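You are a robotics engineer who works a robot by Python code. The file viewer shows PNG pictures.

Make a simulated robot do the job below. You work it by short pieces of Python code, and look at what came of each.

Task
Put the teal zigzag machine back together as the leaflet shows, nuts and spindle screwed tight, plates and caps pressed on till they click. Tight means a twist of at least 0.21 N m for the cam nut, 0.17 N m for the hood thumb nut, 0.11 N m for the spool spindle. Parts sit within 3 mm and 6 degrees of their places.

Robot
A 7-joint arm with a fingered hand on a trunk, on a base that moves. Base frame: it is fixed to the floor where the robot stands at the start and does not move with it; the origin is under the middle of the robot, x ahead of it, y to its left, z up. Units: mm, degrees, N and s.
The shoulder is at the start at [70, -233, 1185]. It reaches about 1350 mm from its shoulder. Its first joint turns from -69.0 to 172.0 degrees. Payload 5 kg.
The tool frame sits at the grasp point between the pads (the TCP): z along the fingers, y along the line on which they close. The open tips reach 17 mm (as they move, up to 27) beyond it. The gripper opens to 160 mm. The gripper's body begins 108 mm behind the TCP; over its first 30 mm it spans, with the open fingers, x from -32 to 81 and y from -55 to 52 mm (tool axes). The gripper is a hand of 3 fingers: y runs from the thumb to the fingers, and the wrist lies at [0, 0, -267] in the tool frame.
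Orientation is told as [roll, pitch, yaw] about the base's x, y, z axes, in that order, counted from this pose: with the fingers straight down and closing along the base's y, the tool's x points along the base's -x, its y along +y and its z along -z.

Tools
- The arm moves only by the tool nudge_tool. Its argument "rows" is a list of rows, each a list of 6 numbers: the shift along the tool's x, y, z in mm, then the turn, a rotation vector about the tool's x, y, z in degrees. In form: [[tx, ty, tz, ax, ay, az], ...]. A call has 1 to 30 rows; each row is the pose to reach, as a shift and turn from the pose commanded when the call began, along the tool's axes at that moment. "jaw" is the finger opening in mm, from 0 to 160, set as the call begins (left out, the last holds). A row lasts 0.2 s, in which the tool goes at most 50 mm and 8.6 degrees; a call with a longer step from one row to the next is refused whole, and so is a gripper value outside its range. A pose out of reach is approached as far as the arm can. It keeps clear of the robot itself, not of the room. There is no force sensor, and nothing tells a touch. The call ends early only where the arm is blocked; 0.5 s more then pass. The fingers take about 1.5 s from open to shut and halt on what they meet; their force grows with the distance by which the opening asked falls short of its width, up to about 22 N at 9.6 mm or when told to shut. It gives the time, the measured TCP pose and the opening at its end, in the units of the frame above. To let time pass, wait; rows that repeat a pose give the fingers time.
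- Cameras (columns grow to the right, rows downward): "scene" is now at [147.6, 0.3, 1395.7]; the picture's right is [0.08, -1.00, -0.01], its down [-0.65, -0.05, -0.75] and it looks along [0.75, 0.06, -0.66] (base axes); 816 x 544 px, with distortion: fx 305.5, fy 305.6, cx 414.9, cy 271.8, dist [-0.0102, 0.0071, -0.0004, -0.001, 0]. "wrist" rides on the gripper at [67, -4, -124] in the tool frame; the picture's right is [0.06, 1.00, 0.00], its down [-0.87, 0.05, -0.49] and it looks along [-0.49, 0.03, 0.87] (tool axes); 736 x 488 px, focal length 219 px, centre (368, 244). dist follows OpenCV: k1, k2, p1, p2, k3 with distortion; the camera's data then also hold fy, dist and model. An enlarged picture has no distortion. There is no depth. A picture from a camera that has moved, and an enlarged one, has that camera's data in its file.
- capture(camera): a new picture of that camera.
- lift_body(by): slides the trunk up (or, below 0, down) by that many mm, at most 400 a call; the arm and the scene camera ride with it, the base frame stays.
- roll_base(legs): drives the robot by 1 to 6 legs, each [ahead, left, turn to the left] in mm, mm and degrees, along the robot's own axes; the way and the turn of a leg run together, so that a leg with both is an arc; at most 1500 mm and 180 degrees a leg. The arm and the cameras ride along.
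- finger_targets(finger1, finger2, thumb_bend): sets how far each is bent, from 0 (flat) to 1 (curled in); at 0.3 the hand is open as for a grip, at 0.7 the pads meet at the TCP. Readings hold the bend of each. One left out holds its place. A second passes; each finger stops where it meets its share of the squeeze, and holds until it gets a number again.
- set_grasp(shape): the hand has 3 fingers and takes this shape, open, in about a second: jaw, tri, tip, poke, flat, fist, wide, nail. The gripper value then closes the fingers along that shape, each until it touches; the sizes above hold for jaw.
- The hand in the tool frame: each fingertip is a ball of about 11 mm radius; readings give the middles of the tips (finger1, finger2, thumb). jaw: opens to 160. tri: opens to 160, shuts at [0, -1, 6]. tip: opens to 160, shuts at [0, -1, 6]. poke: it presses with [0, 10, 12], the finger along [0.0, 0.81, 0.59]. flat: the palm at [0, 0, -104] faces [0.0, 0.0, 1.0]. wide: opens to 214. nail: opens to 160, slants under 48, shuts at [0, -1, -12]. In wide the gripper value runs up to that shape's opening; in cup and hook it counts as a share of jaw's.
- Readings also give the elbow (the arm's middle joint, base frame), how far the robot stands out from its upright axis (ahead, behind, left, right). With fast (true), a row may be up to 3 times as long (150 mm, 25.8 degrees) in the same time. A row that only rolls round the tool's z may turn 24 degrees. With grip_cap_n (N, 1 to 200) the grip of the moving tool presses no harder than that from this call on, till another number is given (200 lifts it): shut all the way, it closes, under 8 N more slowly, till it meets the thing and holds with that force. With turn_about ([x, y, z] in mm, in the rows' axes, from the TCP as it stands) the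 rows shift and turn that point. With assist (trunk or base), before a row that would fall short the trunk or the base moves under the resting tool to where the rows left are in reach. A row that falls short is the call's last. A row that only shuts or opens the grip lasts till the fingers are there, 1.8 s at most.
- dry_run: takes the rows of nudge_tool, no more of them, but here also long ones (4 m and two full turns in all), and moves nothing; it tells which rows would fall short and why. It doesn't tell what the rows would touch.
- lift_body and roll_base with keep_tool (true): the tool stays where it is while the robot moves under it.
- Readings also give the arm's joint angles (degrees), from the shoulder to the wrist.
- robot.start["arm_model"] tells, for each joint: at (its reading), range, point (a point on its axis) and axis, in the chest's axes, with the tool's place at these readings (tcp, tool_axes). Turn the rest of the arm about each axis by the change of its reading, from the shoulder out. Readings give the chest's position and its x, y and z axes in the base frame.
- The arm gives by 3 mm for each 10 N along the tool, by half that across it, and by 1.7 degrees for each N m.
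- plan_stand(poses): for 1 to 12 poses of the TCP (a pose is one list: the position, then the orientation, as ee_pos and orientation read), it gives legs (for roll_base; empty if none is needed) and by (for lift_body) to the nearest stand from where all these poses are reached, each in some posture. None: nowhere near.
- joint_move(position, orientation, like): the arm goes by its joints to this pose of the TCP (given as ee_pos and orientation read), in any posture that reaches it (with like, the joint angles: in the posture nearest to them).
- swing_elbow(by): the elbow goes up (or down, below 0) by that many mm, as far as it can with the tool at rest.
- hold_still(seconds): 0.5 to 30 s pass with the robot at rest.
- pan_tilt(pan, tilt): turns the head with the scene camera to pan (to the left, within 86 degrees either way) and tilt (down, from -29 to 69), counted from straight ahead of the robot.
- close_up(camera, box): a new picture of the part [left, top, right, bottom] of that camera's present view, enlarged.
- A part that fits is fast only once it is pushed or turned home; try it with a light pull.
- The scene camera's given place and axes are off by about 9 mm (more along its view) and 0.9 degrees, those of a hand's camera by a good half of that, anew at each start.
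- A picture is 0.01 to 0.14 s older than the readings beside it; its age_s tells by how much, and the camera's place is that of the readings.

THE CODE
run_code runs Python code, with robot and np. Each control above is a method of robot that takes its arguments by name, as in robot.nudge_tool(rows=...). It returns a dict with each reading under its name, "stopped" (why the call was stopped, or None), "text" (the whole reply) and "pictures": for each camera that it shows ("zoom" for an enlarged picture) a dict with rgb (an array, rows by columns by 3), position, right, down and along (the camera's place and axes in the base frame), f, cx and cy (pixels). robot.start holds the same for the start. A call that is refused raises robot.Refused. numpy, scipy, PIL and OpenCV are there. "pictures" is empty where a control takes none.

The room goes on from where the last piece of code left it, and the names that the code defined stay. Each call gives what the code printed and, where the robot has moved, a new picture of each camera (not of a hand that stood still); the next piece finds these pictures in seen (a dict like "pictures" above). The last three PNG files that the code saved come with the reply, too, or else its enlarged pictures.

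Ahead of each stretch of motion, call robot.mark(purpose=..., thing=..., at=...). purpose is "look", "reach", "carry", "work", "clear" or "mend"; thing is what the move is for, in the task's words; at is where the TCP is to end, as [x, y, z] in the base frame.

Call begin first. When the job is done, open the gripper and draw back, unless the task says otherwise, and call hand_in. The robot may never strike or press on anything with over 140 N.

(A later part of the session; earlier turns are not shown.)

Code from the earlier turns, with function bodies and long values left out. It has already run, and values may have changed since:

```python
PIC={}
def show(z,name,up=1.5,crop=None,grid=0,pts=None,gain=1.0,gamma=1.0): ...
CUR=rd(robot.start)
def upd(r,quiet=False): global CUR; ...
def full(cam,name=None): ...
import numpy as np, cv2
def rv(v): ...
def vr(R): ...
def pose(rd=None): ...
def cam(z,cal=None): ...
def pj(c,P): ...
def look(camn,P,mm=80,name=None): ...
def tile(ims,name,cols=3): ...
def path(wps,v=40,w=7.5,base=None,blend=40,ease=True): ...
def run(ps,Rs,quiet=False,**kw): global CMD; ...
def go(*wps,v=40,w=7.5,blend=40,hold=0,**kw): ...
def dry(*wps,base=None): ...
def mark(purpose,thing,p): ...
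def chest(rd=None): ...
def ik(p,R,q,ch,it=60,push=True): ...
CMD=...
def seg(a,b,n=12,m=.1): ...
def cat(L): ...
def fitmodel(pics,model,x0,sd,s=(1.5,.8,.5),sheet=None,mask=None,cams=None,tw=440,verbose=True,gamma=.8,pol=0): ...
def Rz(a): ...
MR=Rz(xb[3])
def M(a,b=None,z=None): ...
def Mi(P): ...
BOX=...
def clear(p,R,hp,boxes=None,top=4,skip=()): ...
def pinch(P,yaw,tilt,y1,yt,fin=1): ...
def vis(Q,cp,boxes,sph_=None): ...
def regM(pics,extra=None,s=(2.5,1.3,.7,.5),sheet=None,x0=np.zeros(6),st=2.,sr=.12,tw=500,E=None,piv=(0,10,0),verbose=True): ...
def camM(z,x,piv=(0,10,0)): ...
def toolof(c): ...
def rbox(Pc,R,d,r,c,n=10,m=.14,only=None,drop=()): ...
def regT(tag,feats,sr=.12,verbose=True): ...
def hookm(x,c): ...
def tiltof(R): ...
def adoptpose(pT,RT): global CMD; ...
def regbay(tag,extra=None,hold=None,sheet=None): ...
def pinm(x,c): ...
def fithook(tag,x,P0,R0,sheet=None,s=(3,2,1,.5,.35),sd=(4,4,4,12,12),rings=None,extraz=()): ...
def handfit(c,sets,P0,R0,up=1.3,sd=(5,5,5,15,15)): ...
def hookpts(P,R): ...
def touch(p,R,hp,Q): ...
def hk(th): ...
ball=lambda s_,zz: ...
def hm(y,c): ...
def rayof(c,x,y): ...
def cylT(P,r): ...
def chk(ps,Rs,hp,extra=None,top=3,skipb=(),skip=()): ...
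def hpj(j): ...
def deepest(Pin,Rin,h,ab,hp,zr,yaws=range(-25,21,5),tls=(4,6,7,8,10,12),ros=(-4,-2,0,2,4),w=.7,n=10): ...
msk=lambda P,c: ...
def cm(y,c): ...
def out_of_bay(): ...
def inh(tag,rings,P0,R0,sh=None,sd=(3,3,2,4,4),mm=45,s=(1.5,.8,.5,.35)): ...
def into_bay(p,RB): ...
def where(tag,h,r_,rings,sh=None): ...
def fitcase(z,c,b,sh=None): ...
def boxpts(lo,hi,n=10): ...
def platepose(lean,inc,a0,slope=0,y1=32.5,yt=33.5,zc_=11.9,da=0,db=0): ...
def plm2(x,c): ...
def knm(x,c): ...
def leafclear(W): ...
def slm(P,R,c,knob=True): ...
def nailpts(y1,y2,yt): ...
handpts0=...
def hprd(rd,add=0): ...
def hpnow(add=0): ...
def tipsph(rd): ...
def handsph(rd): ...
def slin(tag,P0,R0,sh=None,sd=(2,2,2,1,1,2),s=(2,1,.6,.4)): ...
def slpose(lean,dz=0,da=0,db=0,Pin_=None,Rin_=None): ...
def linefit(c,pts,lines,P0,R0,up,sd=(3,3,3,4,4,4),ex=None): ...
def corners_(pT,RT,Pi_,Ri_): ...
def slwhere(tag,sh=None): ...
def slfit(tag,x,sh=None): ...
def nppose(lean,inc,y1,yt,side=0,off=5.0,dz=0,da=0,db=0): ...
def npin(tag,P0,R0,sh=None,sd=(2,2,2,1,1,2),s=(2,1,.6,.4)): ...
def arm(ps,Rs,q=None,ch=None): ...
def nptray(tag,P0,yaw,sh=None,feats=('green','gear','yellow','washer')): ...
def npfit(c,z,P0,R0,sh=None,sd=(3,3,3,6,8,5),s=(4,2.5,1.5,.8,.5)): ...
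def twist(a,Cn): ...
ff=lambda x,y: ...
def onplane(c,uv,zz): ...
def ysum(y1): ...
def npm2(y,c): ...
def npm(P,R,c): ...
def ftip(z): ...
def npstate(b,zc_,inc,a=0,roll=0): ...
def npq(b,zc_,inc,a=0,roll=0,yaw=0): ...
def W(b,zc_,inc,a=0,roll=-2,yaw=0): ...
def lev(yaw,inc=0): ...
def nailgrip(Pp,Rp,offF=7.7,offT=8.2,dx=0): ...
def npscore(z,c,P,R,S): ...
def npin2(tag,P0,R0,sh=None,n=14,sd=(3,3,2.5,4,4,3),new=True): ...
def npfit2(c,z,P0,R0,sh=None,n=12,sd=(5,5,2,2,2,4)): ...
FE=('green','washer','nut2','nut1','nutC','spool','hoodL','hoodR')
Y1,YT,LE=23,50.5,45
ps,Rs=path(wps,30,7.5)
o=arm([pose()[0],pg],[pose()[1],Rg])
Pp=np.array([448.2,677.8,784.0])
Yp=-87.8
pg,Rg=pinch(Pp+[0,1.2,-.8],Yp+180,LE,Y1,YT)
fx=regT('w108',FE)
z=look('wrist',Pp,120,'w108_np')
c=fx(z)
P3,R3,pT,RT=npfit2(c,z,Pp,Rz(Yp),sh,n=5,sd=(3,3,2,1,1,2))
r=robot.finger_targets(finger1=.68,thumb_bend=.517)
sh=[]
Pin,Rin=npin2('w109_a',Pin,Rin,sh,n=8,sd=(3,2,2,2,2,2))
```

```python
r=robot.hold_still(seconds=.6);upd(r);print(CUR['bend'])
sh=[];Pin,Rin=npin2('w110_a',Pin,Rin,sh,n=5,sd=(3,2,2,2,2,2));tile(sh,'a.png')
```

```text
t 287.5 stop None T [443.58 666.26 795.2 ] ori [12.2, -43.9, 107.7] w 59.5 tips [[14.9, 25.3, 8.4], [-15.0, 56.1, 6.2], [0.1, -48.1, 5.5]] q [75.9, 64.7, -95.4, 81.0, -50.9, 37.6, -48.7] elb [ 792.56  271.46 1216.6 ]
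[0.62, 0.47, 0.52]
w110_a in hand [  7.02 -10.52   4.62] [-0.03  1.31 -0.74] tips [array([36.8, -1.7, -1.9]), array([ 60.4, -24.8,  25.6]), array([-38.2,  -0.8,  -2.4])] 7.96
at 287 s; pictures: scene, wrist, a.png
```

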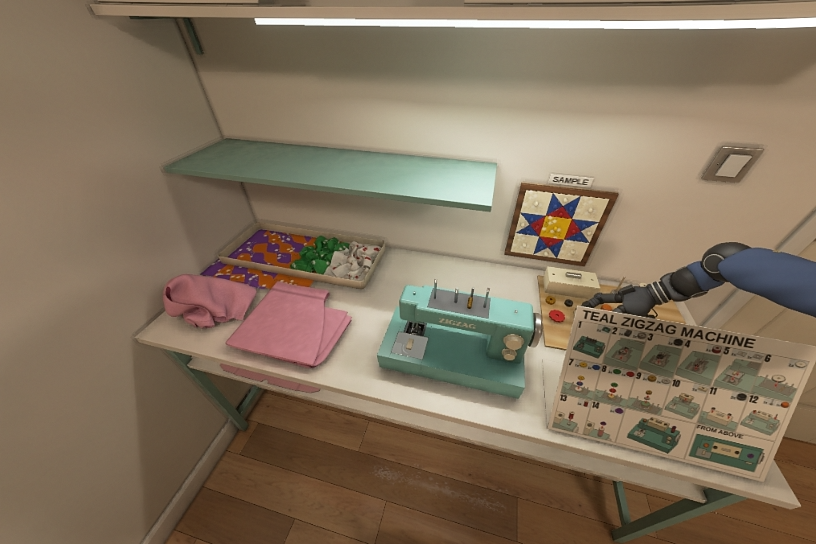

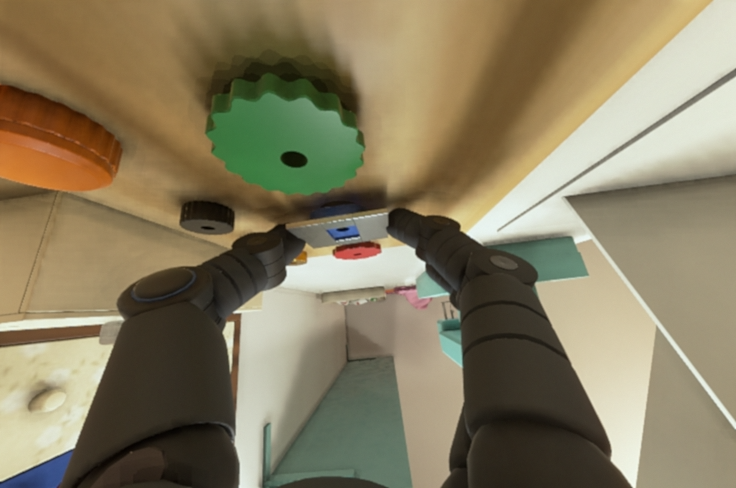

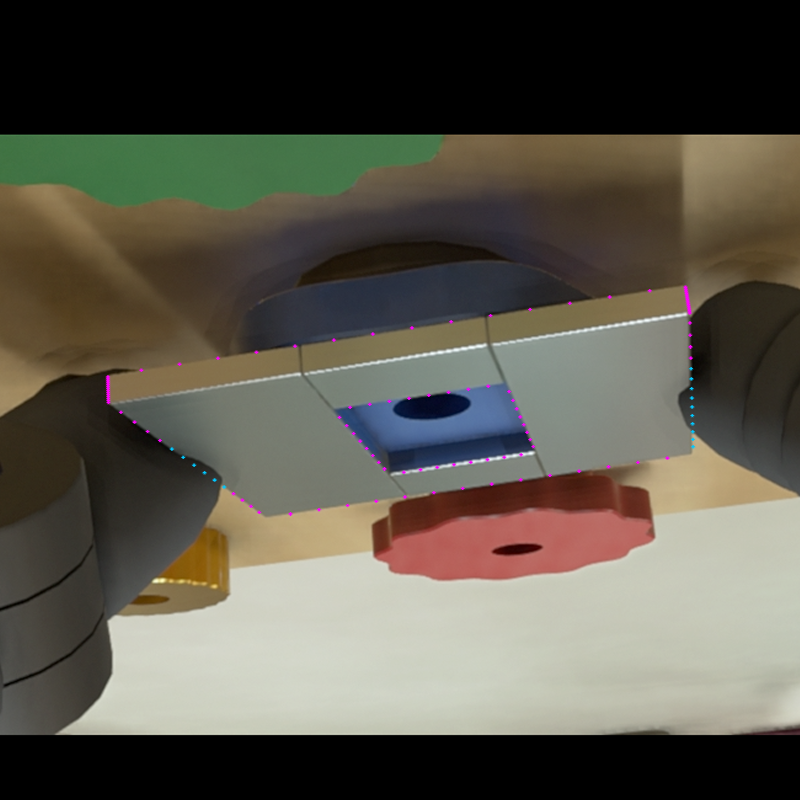

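```python
adoptpose(pT,RT);mark('carry','needle plate',M((0,23,14)))
go((CMD[0]+[0,0,25],CMD[1]),v=9);print(CUR['bend'])
sh=[];Pin,Rin=npin2('w111_a',Pin,Rin,sh,n=5,sd=(3,2,2,3,3,2));tile(sh,'a.png')
```

```text
t 288.8 stop None T [444.73 667.55 819.3 ] ori [12.1, -43.9, 107.8] w 60.0 tips [[14.9, 25.3, 8.4], [-15.0, 56.1, 6.2], [0.1, -48.1, 5.5]] q [77.5, 65.5, -94.7, 82.2, -52.8, 37.5, -48.2] elb [ 797.48  271.25 1227.5 ]
  err [-0.6  -0.1   0.22] [ 0.05  0.17 -0.  ]
[0.62, 0.47, 0.52]
w111_a in hand [  7.15 -10.69   4.91] [-0.94  1.29 -0.65] tips [array([36.9, -1.6, -1.6]), array([ 60.5, -25.3,  25.5]), array([-38. ,  -0.6,  -2. ])] 8.84
at 289 s; pictures: scene, wrist, a.png
```

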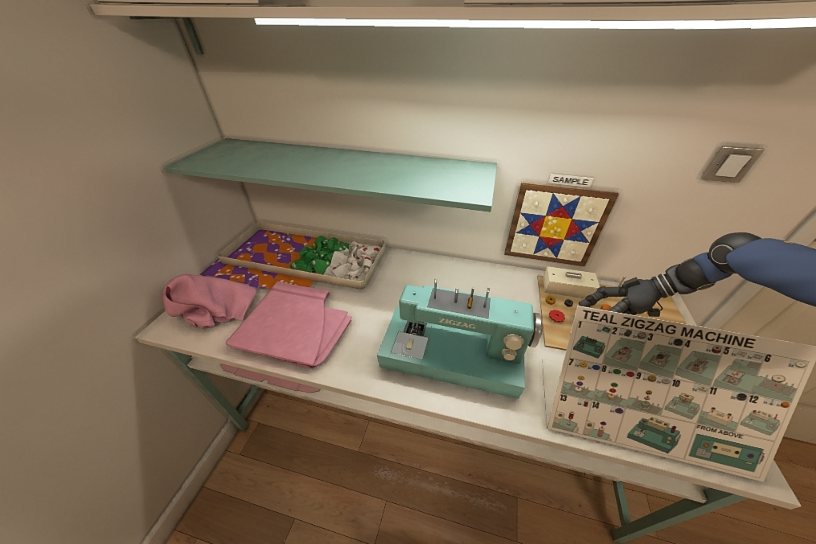

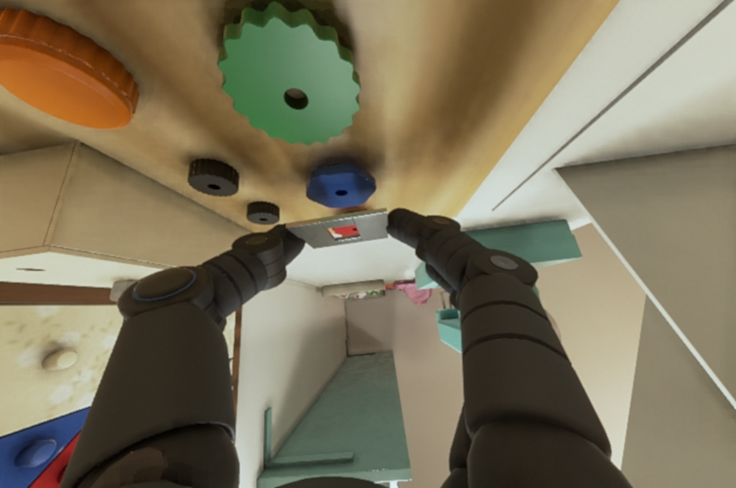

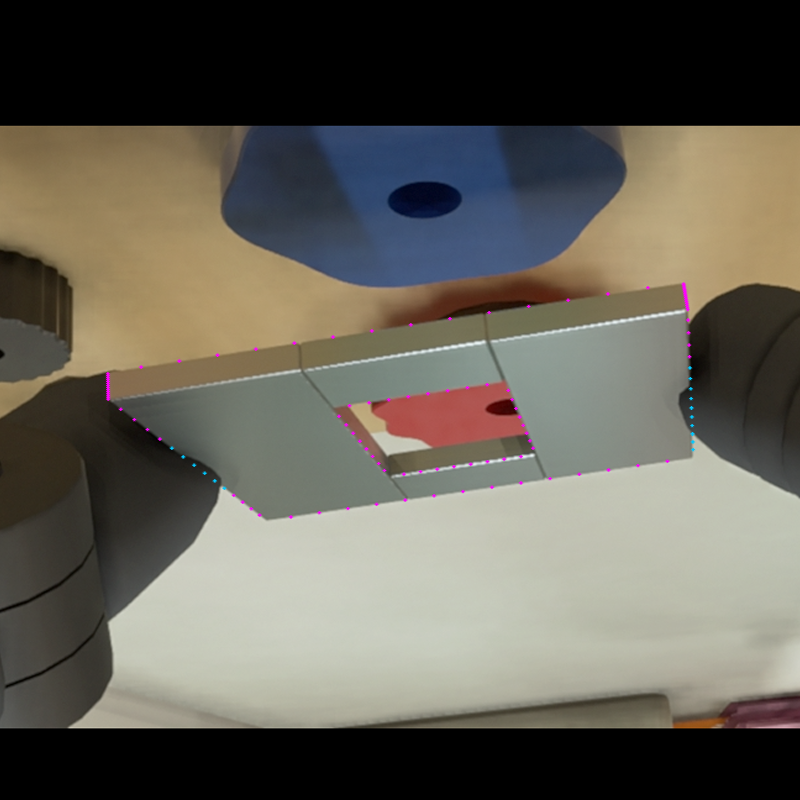

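```python
Rm_in=Rin@Rz(180);hpP=handpts0(25.3,56,48);S_,L_=hpP
def lev(yaw,inc=0): return Rz(yaw)@rv([inc,0,0])@Rm_in.T
p0,R0_=W(-45,34,0,0,0)
wps=[(CMD[0]+[-8,0,60],CMD[1]),(np.array([380,670,1000.]),lev(75,-10)),(np.array([260,600,1070.]),lev(48,-14)),(M((100,-50,248)),lev(18,-10)),(M((5,-90,165)),lev(3,-3)),(p0+[0,-15,35],R0_),(p0,R0_)]
ps,Rs=path(wps,34,6.5);o=arm(ps,Rs);print(len(ps),[(round(leafclear(x[3])),round(x[2])) for x in o],o[-1][0].round(),o[-1][3][3])
print(chk(ps,Rs,hpP,top=5));r=dry(*wps,W(-12,15,0,0,0),W(23,14.3,3,0,0))
for st in[(-45,34,0,0),(-25,17,0,0),(-12,15.3,0,0),(5,15.3,0,0),(23,14.5,0,0),(23,14.3,4,0)]:
    s=npq(*st,0);print(st,{k:np.round(v,1) for k,v in s.items() if k not in'pR'})
```

```text
28 [(92, 30), (114, 28), (137, 27), (162, 26), (189, 24), (214, 22), (232, 21), (244, 21), (256, 20), (270, 18), (280, 15), (282, 14), (283, 12), (289, 10), (298, 7), (310, 3), (323, 0), (346, 0), (367, 0), (386, 0), (404, 0), (425, 0), (441, 0), (438, 0), (425, 0), (411, 0), (397, 1), (391, 2)] [ 108.  -11. -129.  126.  -82.  -37.  163.] [ 131.42  423.8  1431.64]
[(18.7, 'f2tip', 'head', 28), (20.9, 'thtip', 'slide', 28), (29.1, 'f1tip', 'postR', 15), (30.6, 'thtip', 'arm', 26), (37.2, 'thtip', 'tray', 1)]
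every row is in reach
fingertips at the last pose, as now bent (base frame): [[378.0, 308.0, 834.0], [384.0, 340.0, 862.0], [417.0, 245.0, 834.0]]
(-45, 34, 0, 0) {'foot': np.float64(33.8), 'knob': np.float64(23.0), 'low': np.float64(31.0), 'hand': np.float64(19.1), 'tip': array([34.2, 32.9])}
(-25, 17, 0, 0) {'foot': np.float64(13.8), 'knob': np.float64(6.0), 'low': np.float64(14.0), 'hand': np.float64(20.1), 'tip': array([17.2, 15.9])}
(-12, 15.3, 0, 0) {'foot': np.float64(1.7), 'knob': np.float64(4.3), 'low': np.float64(12.3), 'hand': np.float64(17.6), 'tip': array([15.5, 14.2])}
(5, 15.3, 0, 0) {'foot': np.float64(1.5), 'knob': np.float64(4.8), 'low': np.float64(12.3), 'hand': np.float64(12.5), 'tip': array([15.5, 14.2])}
(23, 14.5, 0, 0) {'foot': np.float64(2.3), 'knob': np.float64(20.5), 'low': np.float64(11.5), 'hand': np.float64(2.7), 'tip': array([14.7, 13.4])}
(23, 14.3, 4, 0) {'foot': np.float64(1.1), 'knob': np.float64(20.5), 'low': np.float64(9.7), 'hand': np.float64(6.0), 'tip': array([14.5, 13.2])}
at 289 s; pictures: scene, wrist
```

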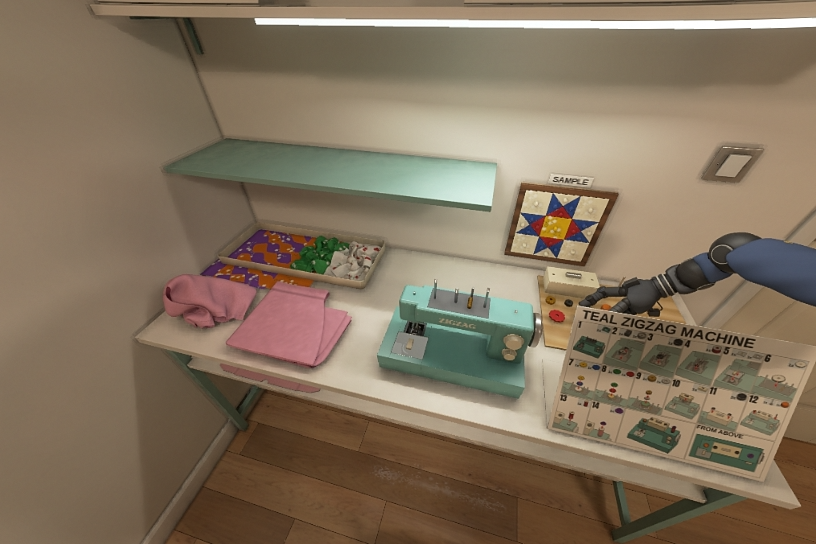

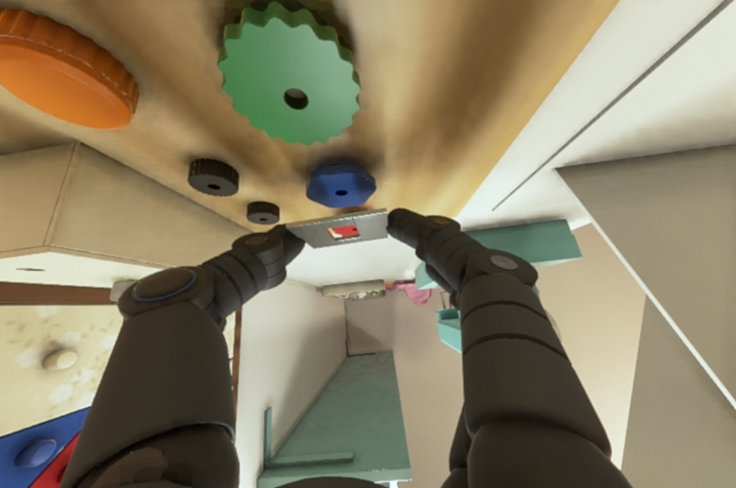

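```python
run(ps[:7],Rs[:7]);P_old=Pin.copy()
sh=[];Pin,Rin=npin2('w112_a',Pin,Rin,sh,n=3,sd=(3,2,2,3,3,2))
if np.linalg.norm(Pin-P_old)<1.2 and abs(CUR['fingertips'][0][1]-25.3)<2.5:
    run(ps[7:],Rs[7:]);Pin,Rin=npin2('w113_a',Pin,Rin,sh,n=6,sd=(3,2,2,3,3,2))
tile(sh,'a.png')
```

```text
t 290.8 stop None T [ 362.71  657.89 1007.9 ] ori [10.2, -32.3, 88.2] w 60.0 tips [[14.9, 25.3, 8.4], [-15.0, 56.1, 6.2], [0.1, -48.1, 5.5]] q [88.2, 67.5, -84.4, 103.5, -63.8, 15.6, -9.5] elb [ 812.49  258.26 1288.6 ]
  err [ 0.49 -0.94 -0.55] [-0.12  0.07  0.17]
w112_a in hand [  7.09 -10.7    5.02] [-1.05  1.25 -0.69] tips [array([36.9, -1.4, -1.6]), array([ 60.6, -25.1,  25.5]), array([-38. ,  -0.5,  -2. ])] 8.96
t 295.4 stop None T [-35.85 416.55 865.7 ] ori [13.4, -42.1, 16.1] w 60.0 tips [[14.9, 25.3, 8.4], [-15.0, 56.1, 6.2], [0.1, -48.1, 5.5]] q [112.1, -15.3, -132.7, 126.8, -75.7, -35.0, 164.5] elb [  96.7   394.41 1469.8 ]
  err [-0.66 -2.11  0.15] [-0.4   0.03  0.27]
w113_a in hand [  7.02 -10.64   5.42] [-1.74  1.29 -0.61] tips [array([36.9, -1.1, -1.4]), array([ 60.5, -25.2,  25.5]), array([-38.1,  -0.1,  -1.8])] 7.43
at 295 s; pictures: scene, wrist, a.png
```

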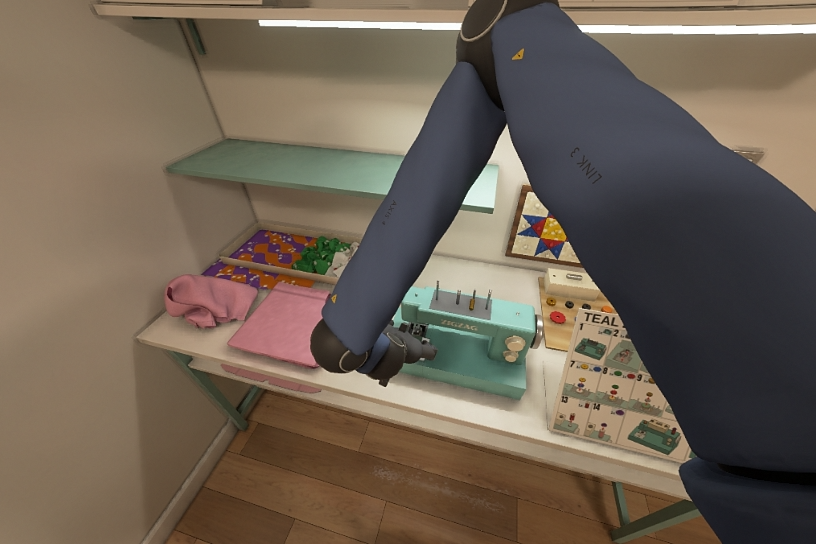

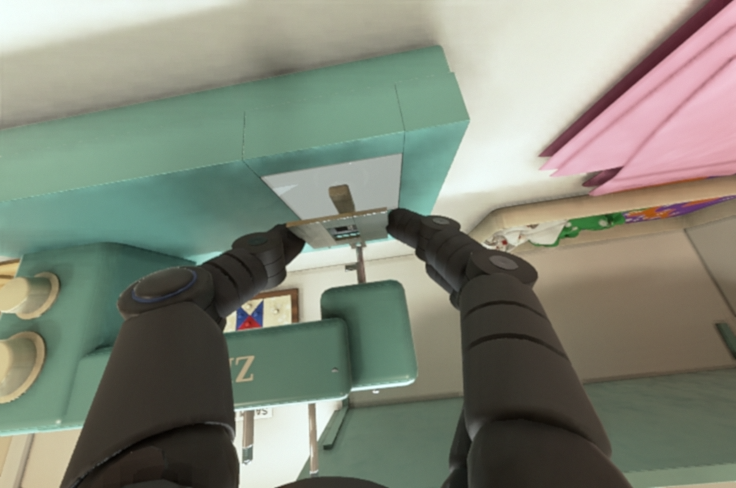

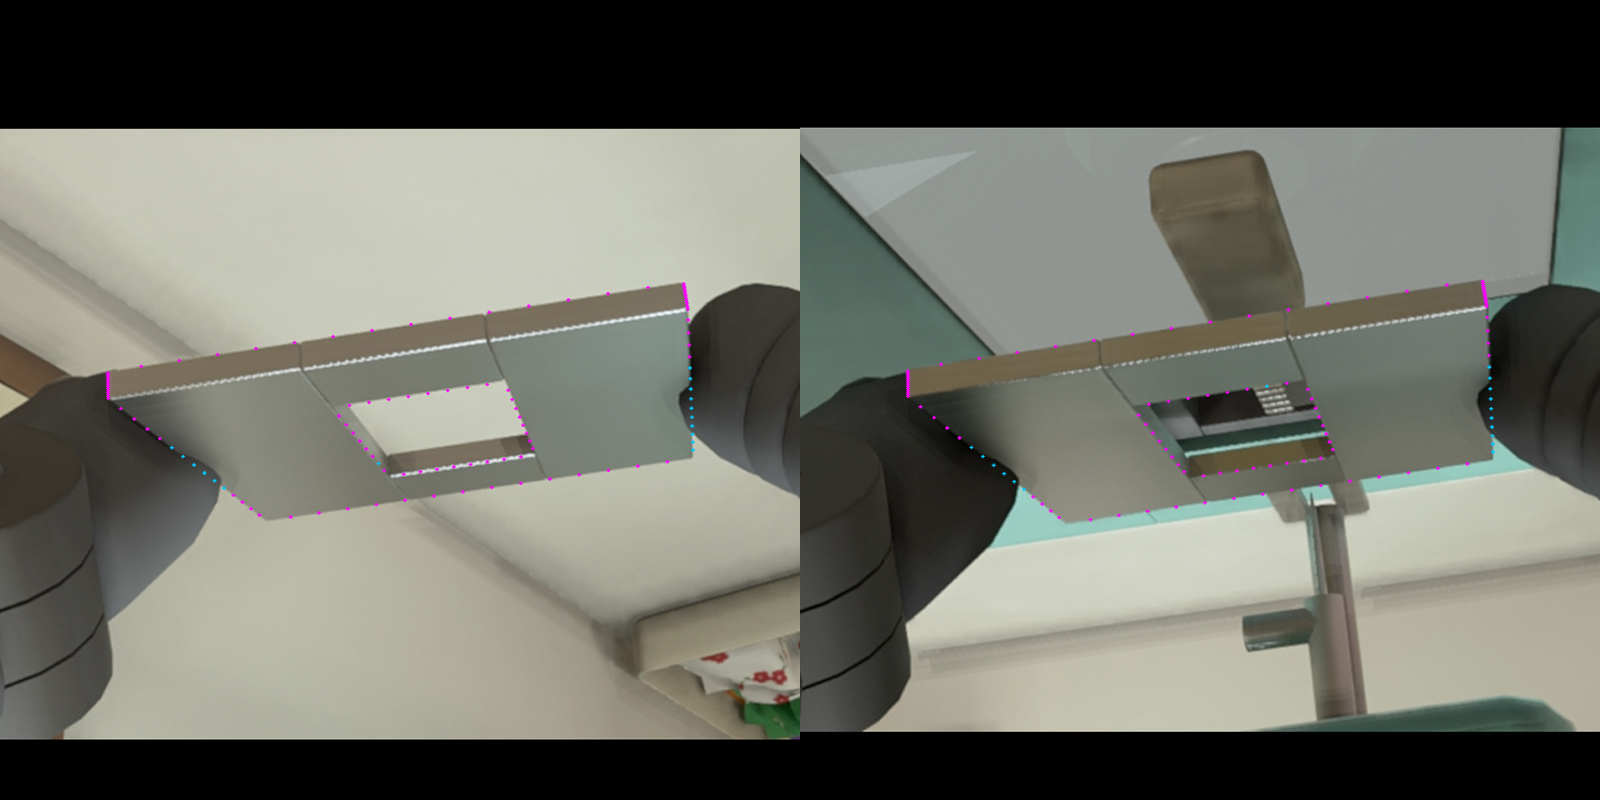

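```python
def medges2(rec=True):
    E=[];add=lambda a,b,d=4:E.append(seg(a,b,max(2,int(np.linalg.norm(np.subtract(a,b))/d)),.08))
    add((-74.9,-86.6,0),(120,-86.6,0),5);add((-74.9,-86.6,0),(-74.9,90,0),5);add((-42.4,-71.1,0),(42.4,-71.1,0),3);add((-74.9,-86.6,0),(-74.9,-86.6,-28),3)
    for s in(-1,1):
        add((s*42.4,-71,0),(s*42.4,0,0),3);add((s*42.6,0,0),(s*42.6,46.6,0));add((s*42.6,-86.6,0),(s*42.6,-71.4,0));add((s*42.6,-86.6,0),(s*42.6,-86.6,-28),4)
        if rec:
            add((s*28.5,0,0),(s*28.5,46.6,0),3);add((s*22.1,8,-3.05),(s*22.1,42,-3.05),3)
    if rec: add((-28.5,46.6,0),(28.5,46.6,0),2)
    return cat(E)
ME=medges2()
def regbay(tag,extra=None,hold=None,sheet=None,E=None,new=True):
    if new: zs=[full('wrist',tag)]+[look('wrist',M(P),95,f'{tag}_r{i}') for i,P in enumerate([(-45,-70,-3),(38,-70,-3),(0,25,-3)])]
    else: zs=[PIC[tag]]+[PIC[f'{tag}_r{i}'] for i in range(3)]
    ex=dict(extra or {})
    if hold is not None:
        p,R=pose(zs[0]['rd']);q=Mi(p+R@hold[0]);ex['held']=(list(q-[hold[1],hold[1],hold[2]+3]),list(q+[hold[1],hold[1],3]),0)
    return regM(zs,ex,st=3,s=(3,1.5,.8,.5,.4),sr=.15,sheet=sheet,tw=480,E=E)
sh=[];x99=regbay('w99',sheet=sh,new=False);x113=regbay('w113',hold=(Pin,29,3),sheet=sh);tile(sh,'a.png',cols=4)
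```

```text
fit [ 0.21  0.84  0.78  0.41 -0.06 -0.17] inl ['189/225', '52/62', '44/65', '79/89']
fit [ 0.43  1.32 -0.61 -0.22 -0.13 -0.2 ] inl ['135/156', '55/59', '52/62', '13/13']
at 295 s; pictures: a.png
```

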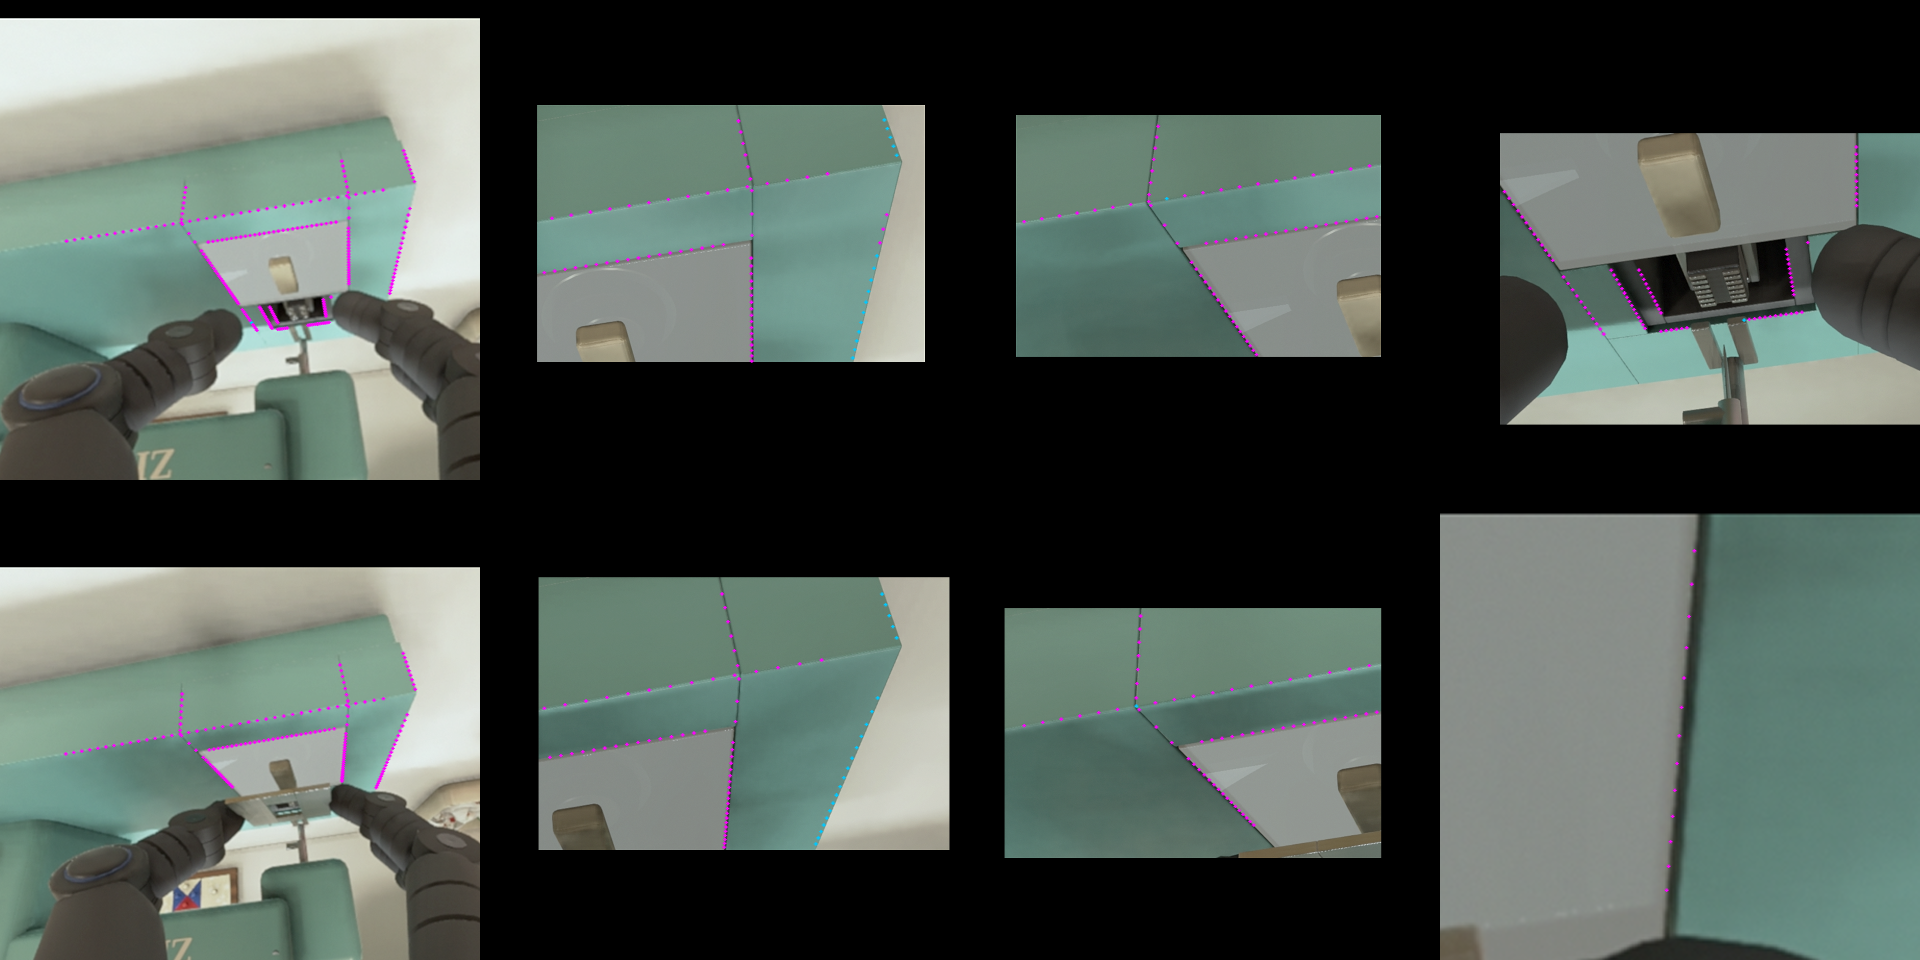

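```python
G0=dict(L=-75.2,sl=-42.15,sr=42.15,sf=-70.8,ka=0,kb=-35.7,tb=11.3,tz=16.8,to=8.1,ti=2.4,tbk=40,hl=-34.7,hz=65,hf=-13,hbk=55,hr=31,ht=134)
GS=dict(L=.5,sl=.3,sr=.3,sf=.4,ka=.4,kb=.5,tb=.5,tz=.4,to=.3,ti=.4,tbk=1,hl=1,hz=1,hf=1,hbk=1.5,hr=1,ht=1);GK=list(G0)
def mmodel(G,cp,cache,rec=True,hide=None):
    E=[];add=lambda a,b,d=4:E.append(seg(a,b,max(2,int(np.linalg.norm(np.subtract(np.round(a),np.round(b)))//d//2*2)) if False else d,.08))
    add((-74.9,-86.6,0),(120,-86.6,0),40);add((G['L'],-86.6,0),(G['L'],90,0),30);add((-42,G['sf'],0),(42,G['sf'],0),24);add((G['L'],-86.6,0),(G['L'],-86.6,-28),8)
    add((G['sl'],-71,0),(G['sl'],0,0),20);add((G['sr'],-71,0),(G['sr'],0,0),20)
    for s in(-1,1):
        add((s*42.6,0,0),(s*42.6,46.6,0),8);add((s*42.6,-86.6,0),(s*42.6,-86.6,-28),6)
        if rec: add((s*28.5,0,0),(s*28.5,46.6,0),14);add((s*22.1,8,-3.05),(s*22.1,42,-3.05),10)
    if rec: add((-28.5,46.6,0),(28.5,46.6,0),24)
    n0=len(cat(E)[0])
    E+=rbox(np.array([G['ka'],G['kb'],4]),np.eye(3),[14,32,8],1.5,cache.setdefault('k',dict(position=cp)),n=8,m=.18)
    for s in(-1,1):
        E+=rbox(np.array([s*(G['to']+G['ti'])/2,(G['tb']+G['tbk'])/2,G['tz']+1]),np.eye(3),[G['to']-G['ti'],G['tbk']-G['tb'],2],.4,cache.setdefault(s,dict(position=cp)),n=5,m=.18)
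    E+=rbox(np.array([(G['hl']+G['hr'])/2,(G['hf']+G['hbk'])/2,(G['hz']+G['ht'])/2]),np.eye(3),[G['hr']-G['hl'],G['hbk']-G['hf'],G['ht']-G['hz']],6,cache.setdefault('h',dict(position=cp)),n=12,m=.18,drop=('fu','rf','rb','ru','lu','bu'))
    return cat(E)
def regm(groups,G=None,free=False,sheet=None,rec=True,extra=None,s=(2.5,1.5,.8,.5,.4),x0=None):
    "groups: [(picture names, held plate (Pin,Rin) or None)]"
    G=G or G0;Z=[];C=[]
    for gi,(names,held) in enumerate(groups):
        for nm in names:
            z=PIC[nm];c=cam(z);c['gi']=gi;c['cache']={};cp=Mi(c['position']);c['cp']=cp;P,_=mmodel(G,cp,c['cache'],rec)
            bx={k:v for k,v in BOX.items() if k not in('head','foot','knob')};bx['knob']=([-6,-50.7,0],[6,-20.7,7],0);bx.update(extra or {})
            ok=vis(P,cp,bx,handsph(z['rd']));uv=pj(c,M(P));h,w=z['rgb'].shape[:2]
            ok&=(uv[:,0]>5)&(uv[:,0]<w-5)&(uv[:,1]>5)&(uv[:,1]<h-5)&((M(P)-c['position'])@c['along']>15)
            if held is not None:
                p,R=pose(z['rd']);Pw,Rw=p+R@held[0],R@held[1];ok&=vis((M(P)-Pw)@Rw,(c['position']-Pw)@Rw,{'p':([-30.5,-24.5,-5.5],[30.5,24.5,2.5],0)})
            c['ok']=ok
            if ok.sum()>3: Z.append(z);C.append(c)
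    ng=len(groups);piv=np.array([0,10,0.])
    def mod(x,c):
        GG=dict(zip(GK,x[6*ng:])) if free else G;P,Tn=mmodel(GG,c['cp'],c['cache'],rec);y=x[6*c['gi']:6*c['gi']+6]
        return [(M((P[c['ok']]-piv)@rv(y[3:]).T+piv+y[:3]),Tn[c['ok']]@MR.T)]
    X0=np.r_[np.zeros(6*ng) if x0 is None else x0,[G[k] for k in GK] if free else []];sd=np.r_[([3]*3+[.2]*3)*ng,[GS[k] for k in GK] if free else []]
    return fitmodel(Z,mod,X0,sd,s=s,cams=C,sheet=sheet,tw=480)
look('wrist',M((0,20,70)),120,'w113_head');look('wrist',M((0,-35,4)),60,'w113_knob');look('wrist',M((0,25,20)),70,'w113_foot')
nm=lambda t:[t]+[f'{t}_{k}' for k in('r0','r1','r2','foot','head','knob')]
sh=[];X=regm([(nm('w99'),None),(nm('w113'),(Pin,Rin))],free=True,sheet=sh,x0=np.r_[x99,x113],s=(1.5,.8,.5,.4));G1=dict(zip(GK,X[12:]));print({k:round(v,2) for k,v in G1.items()});tile([sh[i] for i in(1,3,4,5,6,8,11,12)],'a.png',cols=4)
```

```text
fit [  0.16   0.54   1.07   0.25  -0.26  -0.2    0.44   1.37   0.4    0.37  -0.21  -0.26 -75.36 -42.25  42.07 -71.36  -0.   -34.81  11.78  16.09   7.98   2.6
  42.61 -35.57  65.15 -13.15  55.    30.93 133.97] inl ['266/317', '86/89', '68/80', '149/166', '130/142', '23/24', '159/176', '182/209', '89/94', '59/79', '50/57', '16/18', '19/20', '66/72']
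{'L': np.float64(-75.36), 'sl': np.float64(-42.25), 'sr': np.float64(42.07), 'sf': np.float64(-71.36), 'ka': np.float64(-0.0), 'kb': np.float64(-34.81), 'tb': np.float64(11.78), 'tz': np.float64(16.09), 'to': np.float64(7.98), 'ti': np.float64(2.6), 'tbk': np.float64(42.61), 'hl': np.float64(-35.57), 'hz': np.float64(65.15), 'hf': np.float64(-13.15), 'hbk': np.float64(55.0), 'hr': np.float64(30.93), 'ht': np.float64(133.97)}
at 295 s; pictures: a.png
```

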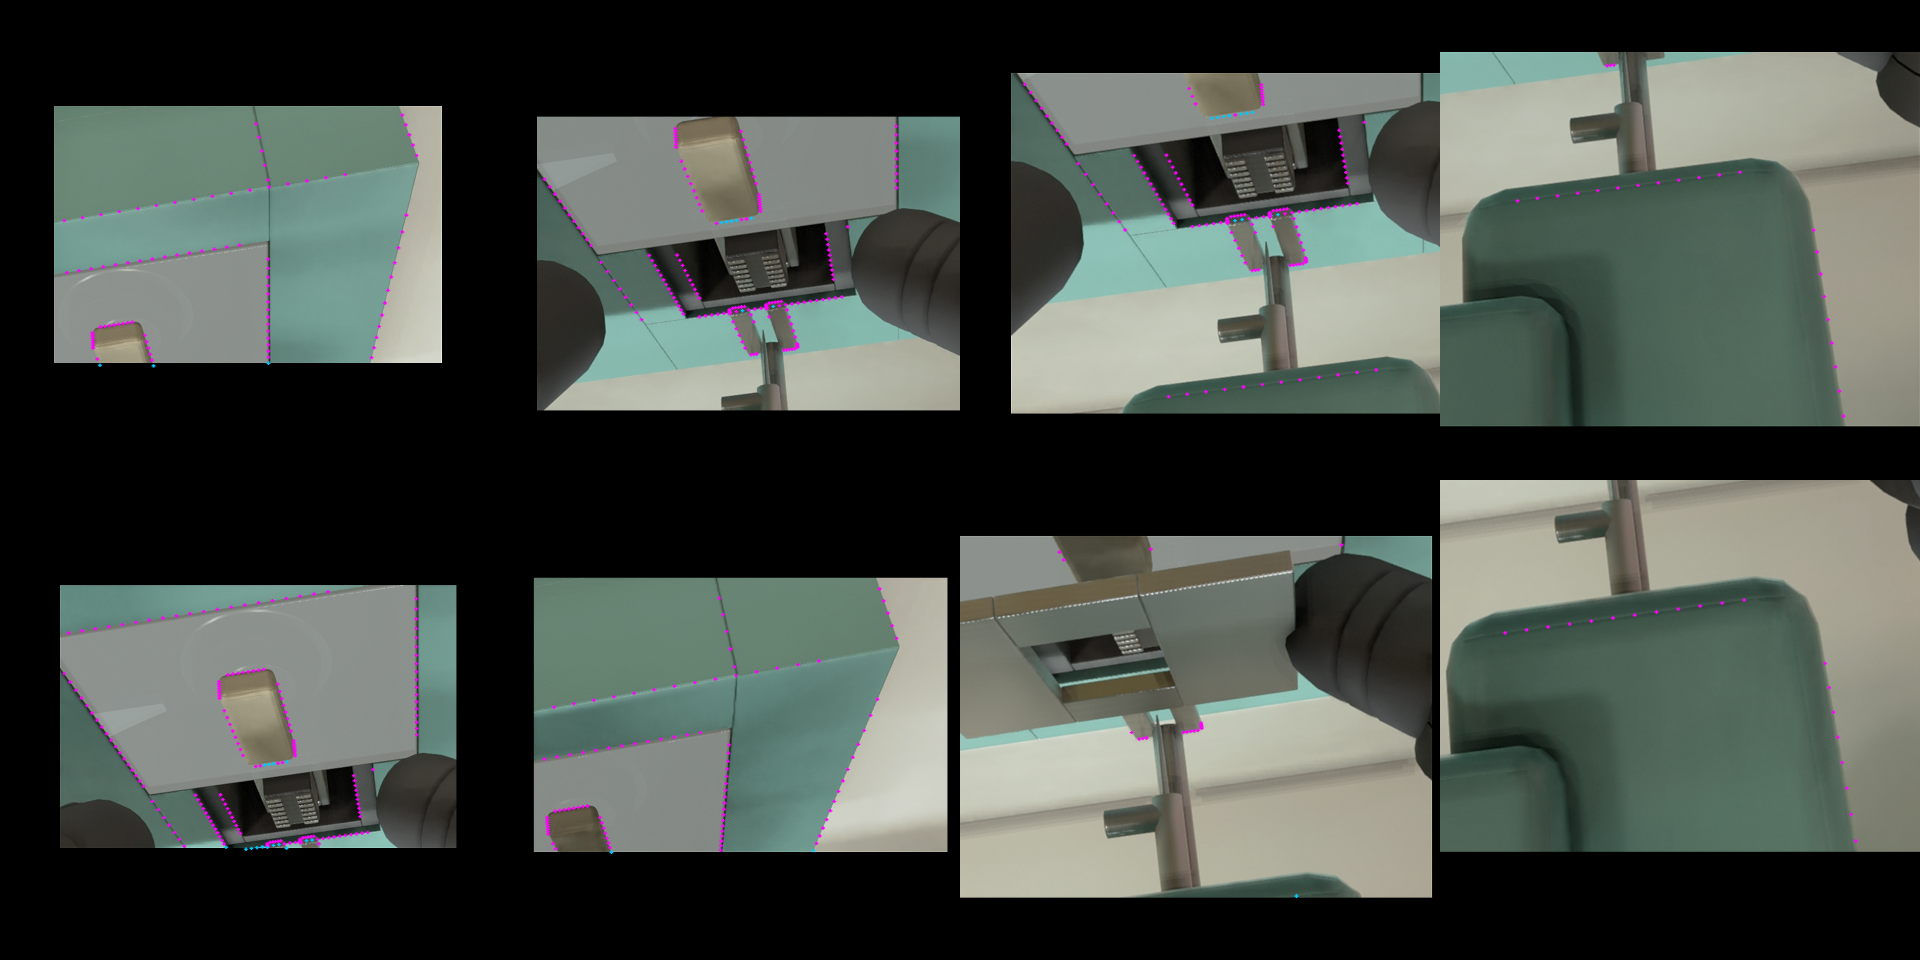

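```python
BOX['head']=([-35.3,-13,63],[31,55,134],6);BOX['knob']=([-7,-50.8,0],[7,-18.8,8],0);HB={k:BOX[k] for k in('head','arm','clamp','bars','foot')};footT=([-8.1,11.5,16.3],[8.1,43,65],0)
def npnow(x,tag):
    pT,RT=toolof(camM(tag,x));Pm=Mi(pT+RT@Pin);Rm=MR.T@RT@Rin@Rz(180);tp=np.array(CUR['fingertips']);tp[:,0]=15,-15,0
    print('plate',Pm,vr(Rm),'tips',[Mi(pT+RT@t).round(1) for t in tp[[0,2]]],'err',MR.T@(pT-CMD[0]),clear(pT,RT,hpnow(),HB,top=2));return pT,RT,Pm,Rm
pT,RT,Pm,Rm=npnow(X[6:12],'w113');adoptpose(pT,RT);Rm_in=Rin@Rz(180)
go(W(-32,21,0,0,0),W(-17,15.8,0,0,0),v=8,blend=6)
def shots(tag):
    full('wrist',tag)
    for k,P,mm in(('r0',(-45,-60,-3),80),('r1',(38,-60,-3),80),('r2',(0,25,-3),95),('foot',(0,15,15),50),('head',(0,20,70),120),('knob',(0,-35,4),60)): look('wrist',M(P),mm,f'{tag}_{k}')
def npmeas(tag,sh=None):
    global Pin,Rin,Rm_in
    shots(tag);Pin,Rin=npin2(tag+'_a',Pin,Rin,sh,n=5,sd=(3,2,2,3,3,2));Rm_in=Rin@Rz(180)
    x=regm([(nm(tag),(Pin,Rin))],G=G1,sheet=sh);return (x,)+npnow(x,tag)
sh=[];x,pT,RT,Pm,Rm=npmeas('w114',sh);tile(sh[1:],'a.png',cols=4);show(PIC['w114_foot'],'b.png',up=1.6,gamma=.8)
```

```text
plate [ -0.6  -46.64  33.9 ] [0.01 0.22 0.47] tips [array([-37.5, -45.8,  32.7]), array([ 37.5, -46.2,  32. ])] err [-0.54 -2.01  0.16] [(19.4, 'f2tip', 'head'), (20.9, 'f2d', 'head')]
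t 297.2 stop None T [-37.71 446.34 848.8 ] ori [13.2, -42.6, 15.8] w 59.9 tips [[14.6, 24.5, 7.0], [-15.0, 56.1, 6.2], [-0.1, -48.5, 4.9]] q [110.6, -13.8, -134.9, 123.4, -73.2, -36.5, 159.9] elb [ 112.48  406.31 1458.  ]
  err [-2.08 -0.01  1.22] [ 0.85 -0.23 -0.14]
w114_a in hand [  7.18 -11.2    5.08] [-1.99  1.22 -0.67] tips [array([36.6, -0.4, -0.6]), array([ 61.1, -25.6,  25.2]), array([-38. ,  -0.1,  -1.4])] 8.06
fit [-1.21  0.73  1.96  0.3  -0.17 -0.1 ] inl ['170/243', '47/64', '50/59', '36/54', '27/32', '32/42', '18/33']
plate [  0.   -17.46  16.32] [ 0.68 -0.01 -0.14] tips [array([-36.6, -16.9,  15.8]), array([ 38. , -17.5,  14.9])] err [-0.53 -0.11  0.49] [(18.0, 'f2m', 'head'), (18.7, 'f2d', 'head')]
at 297 s; pictures: scene, wrist, a.png, b.png
```

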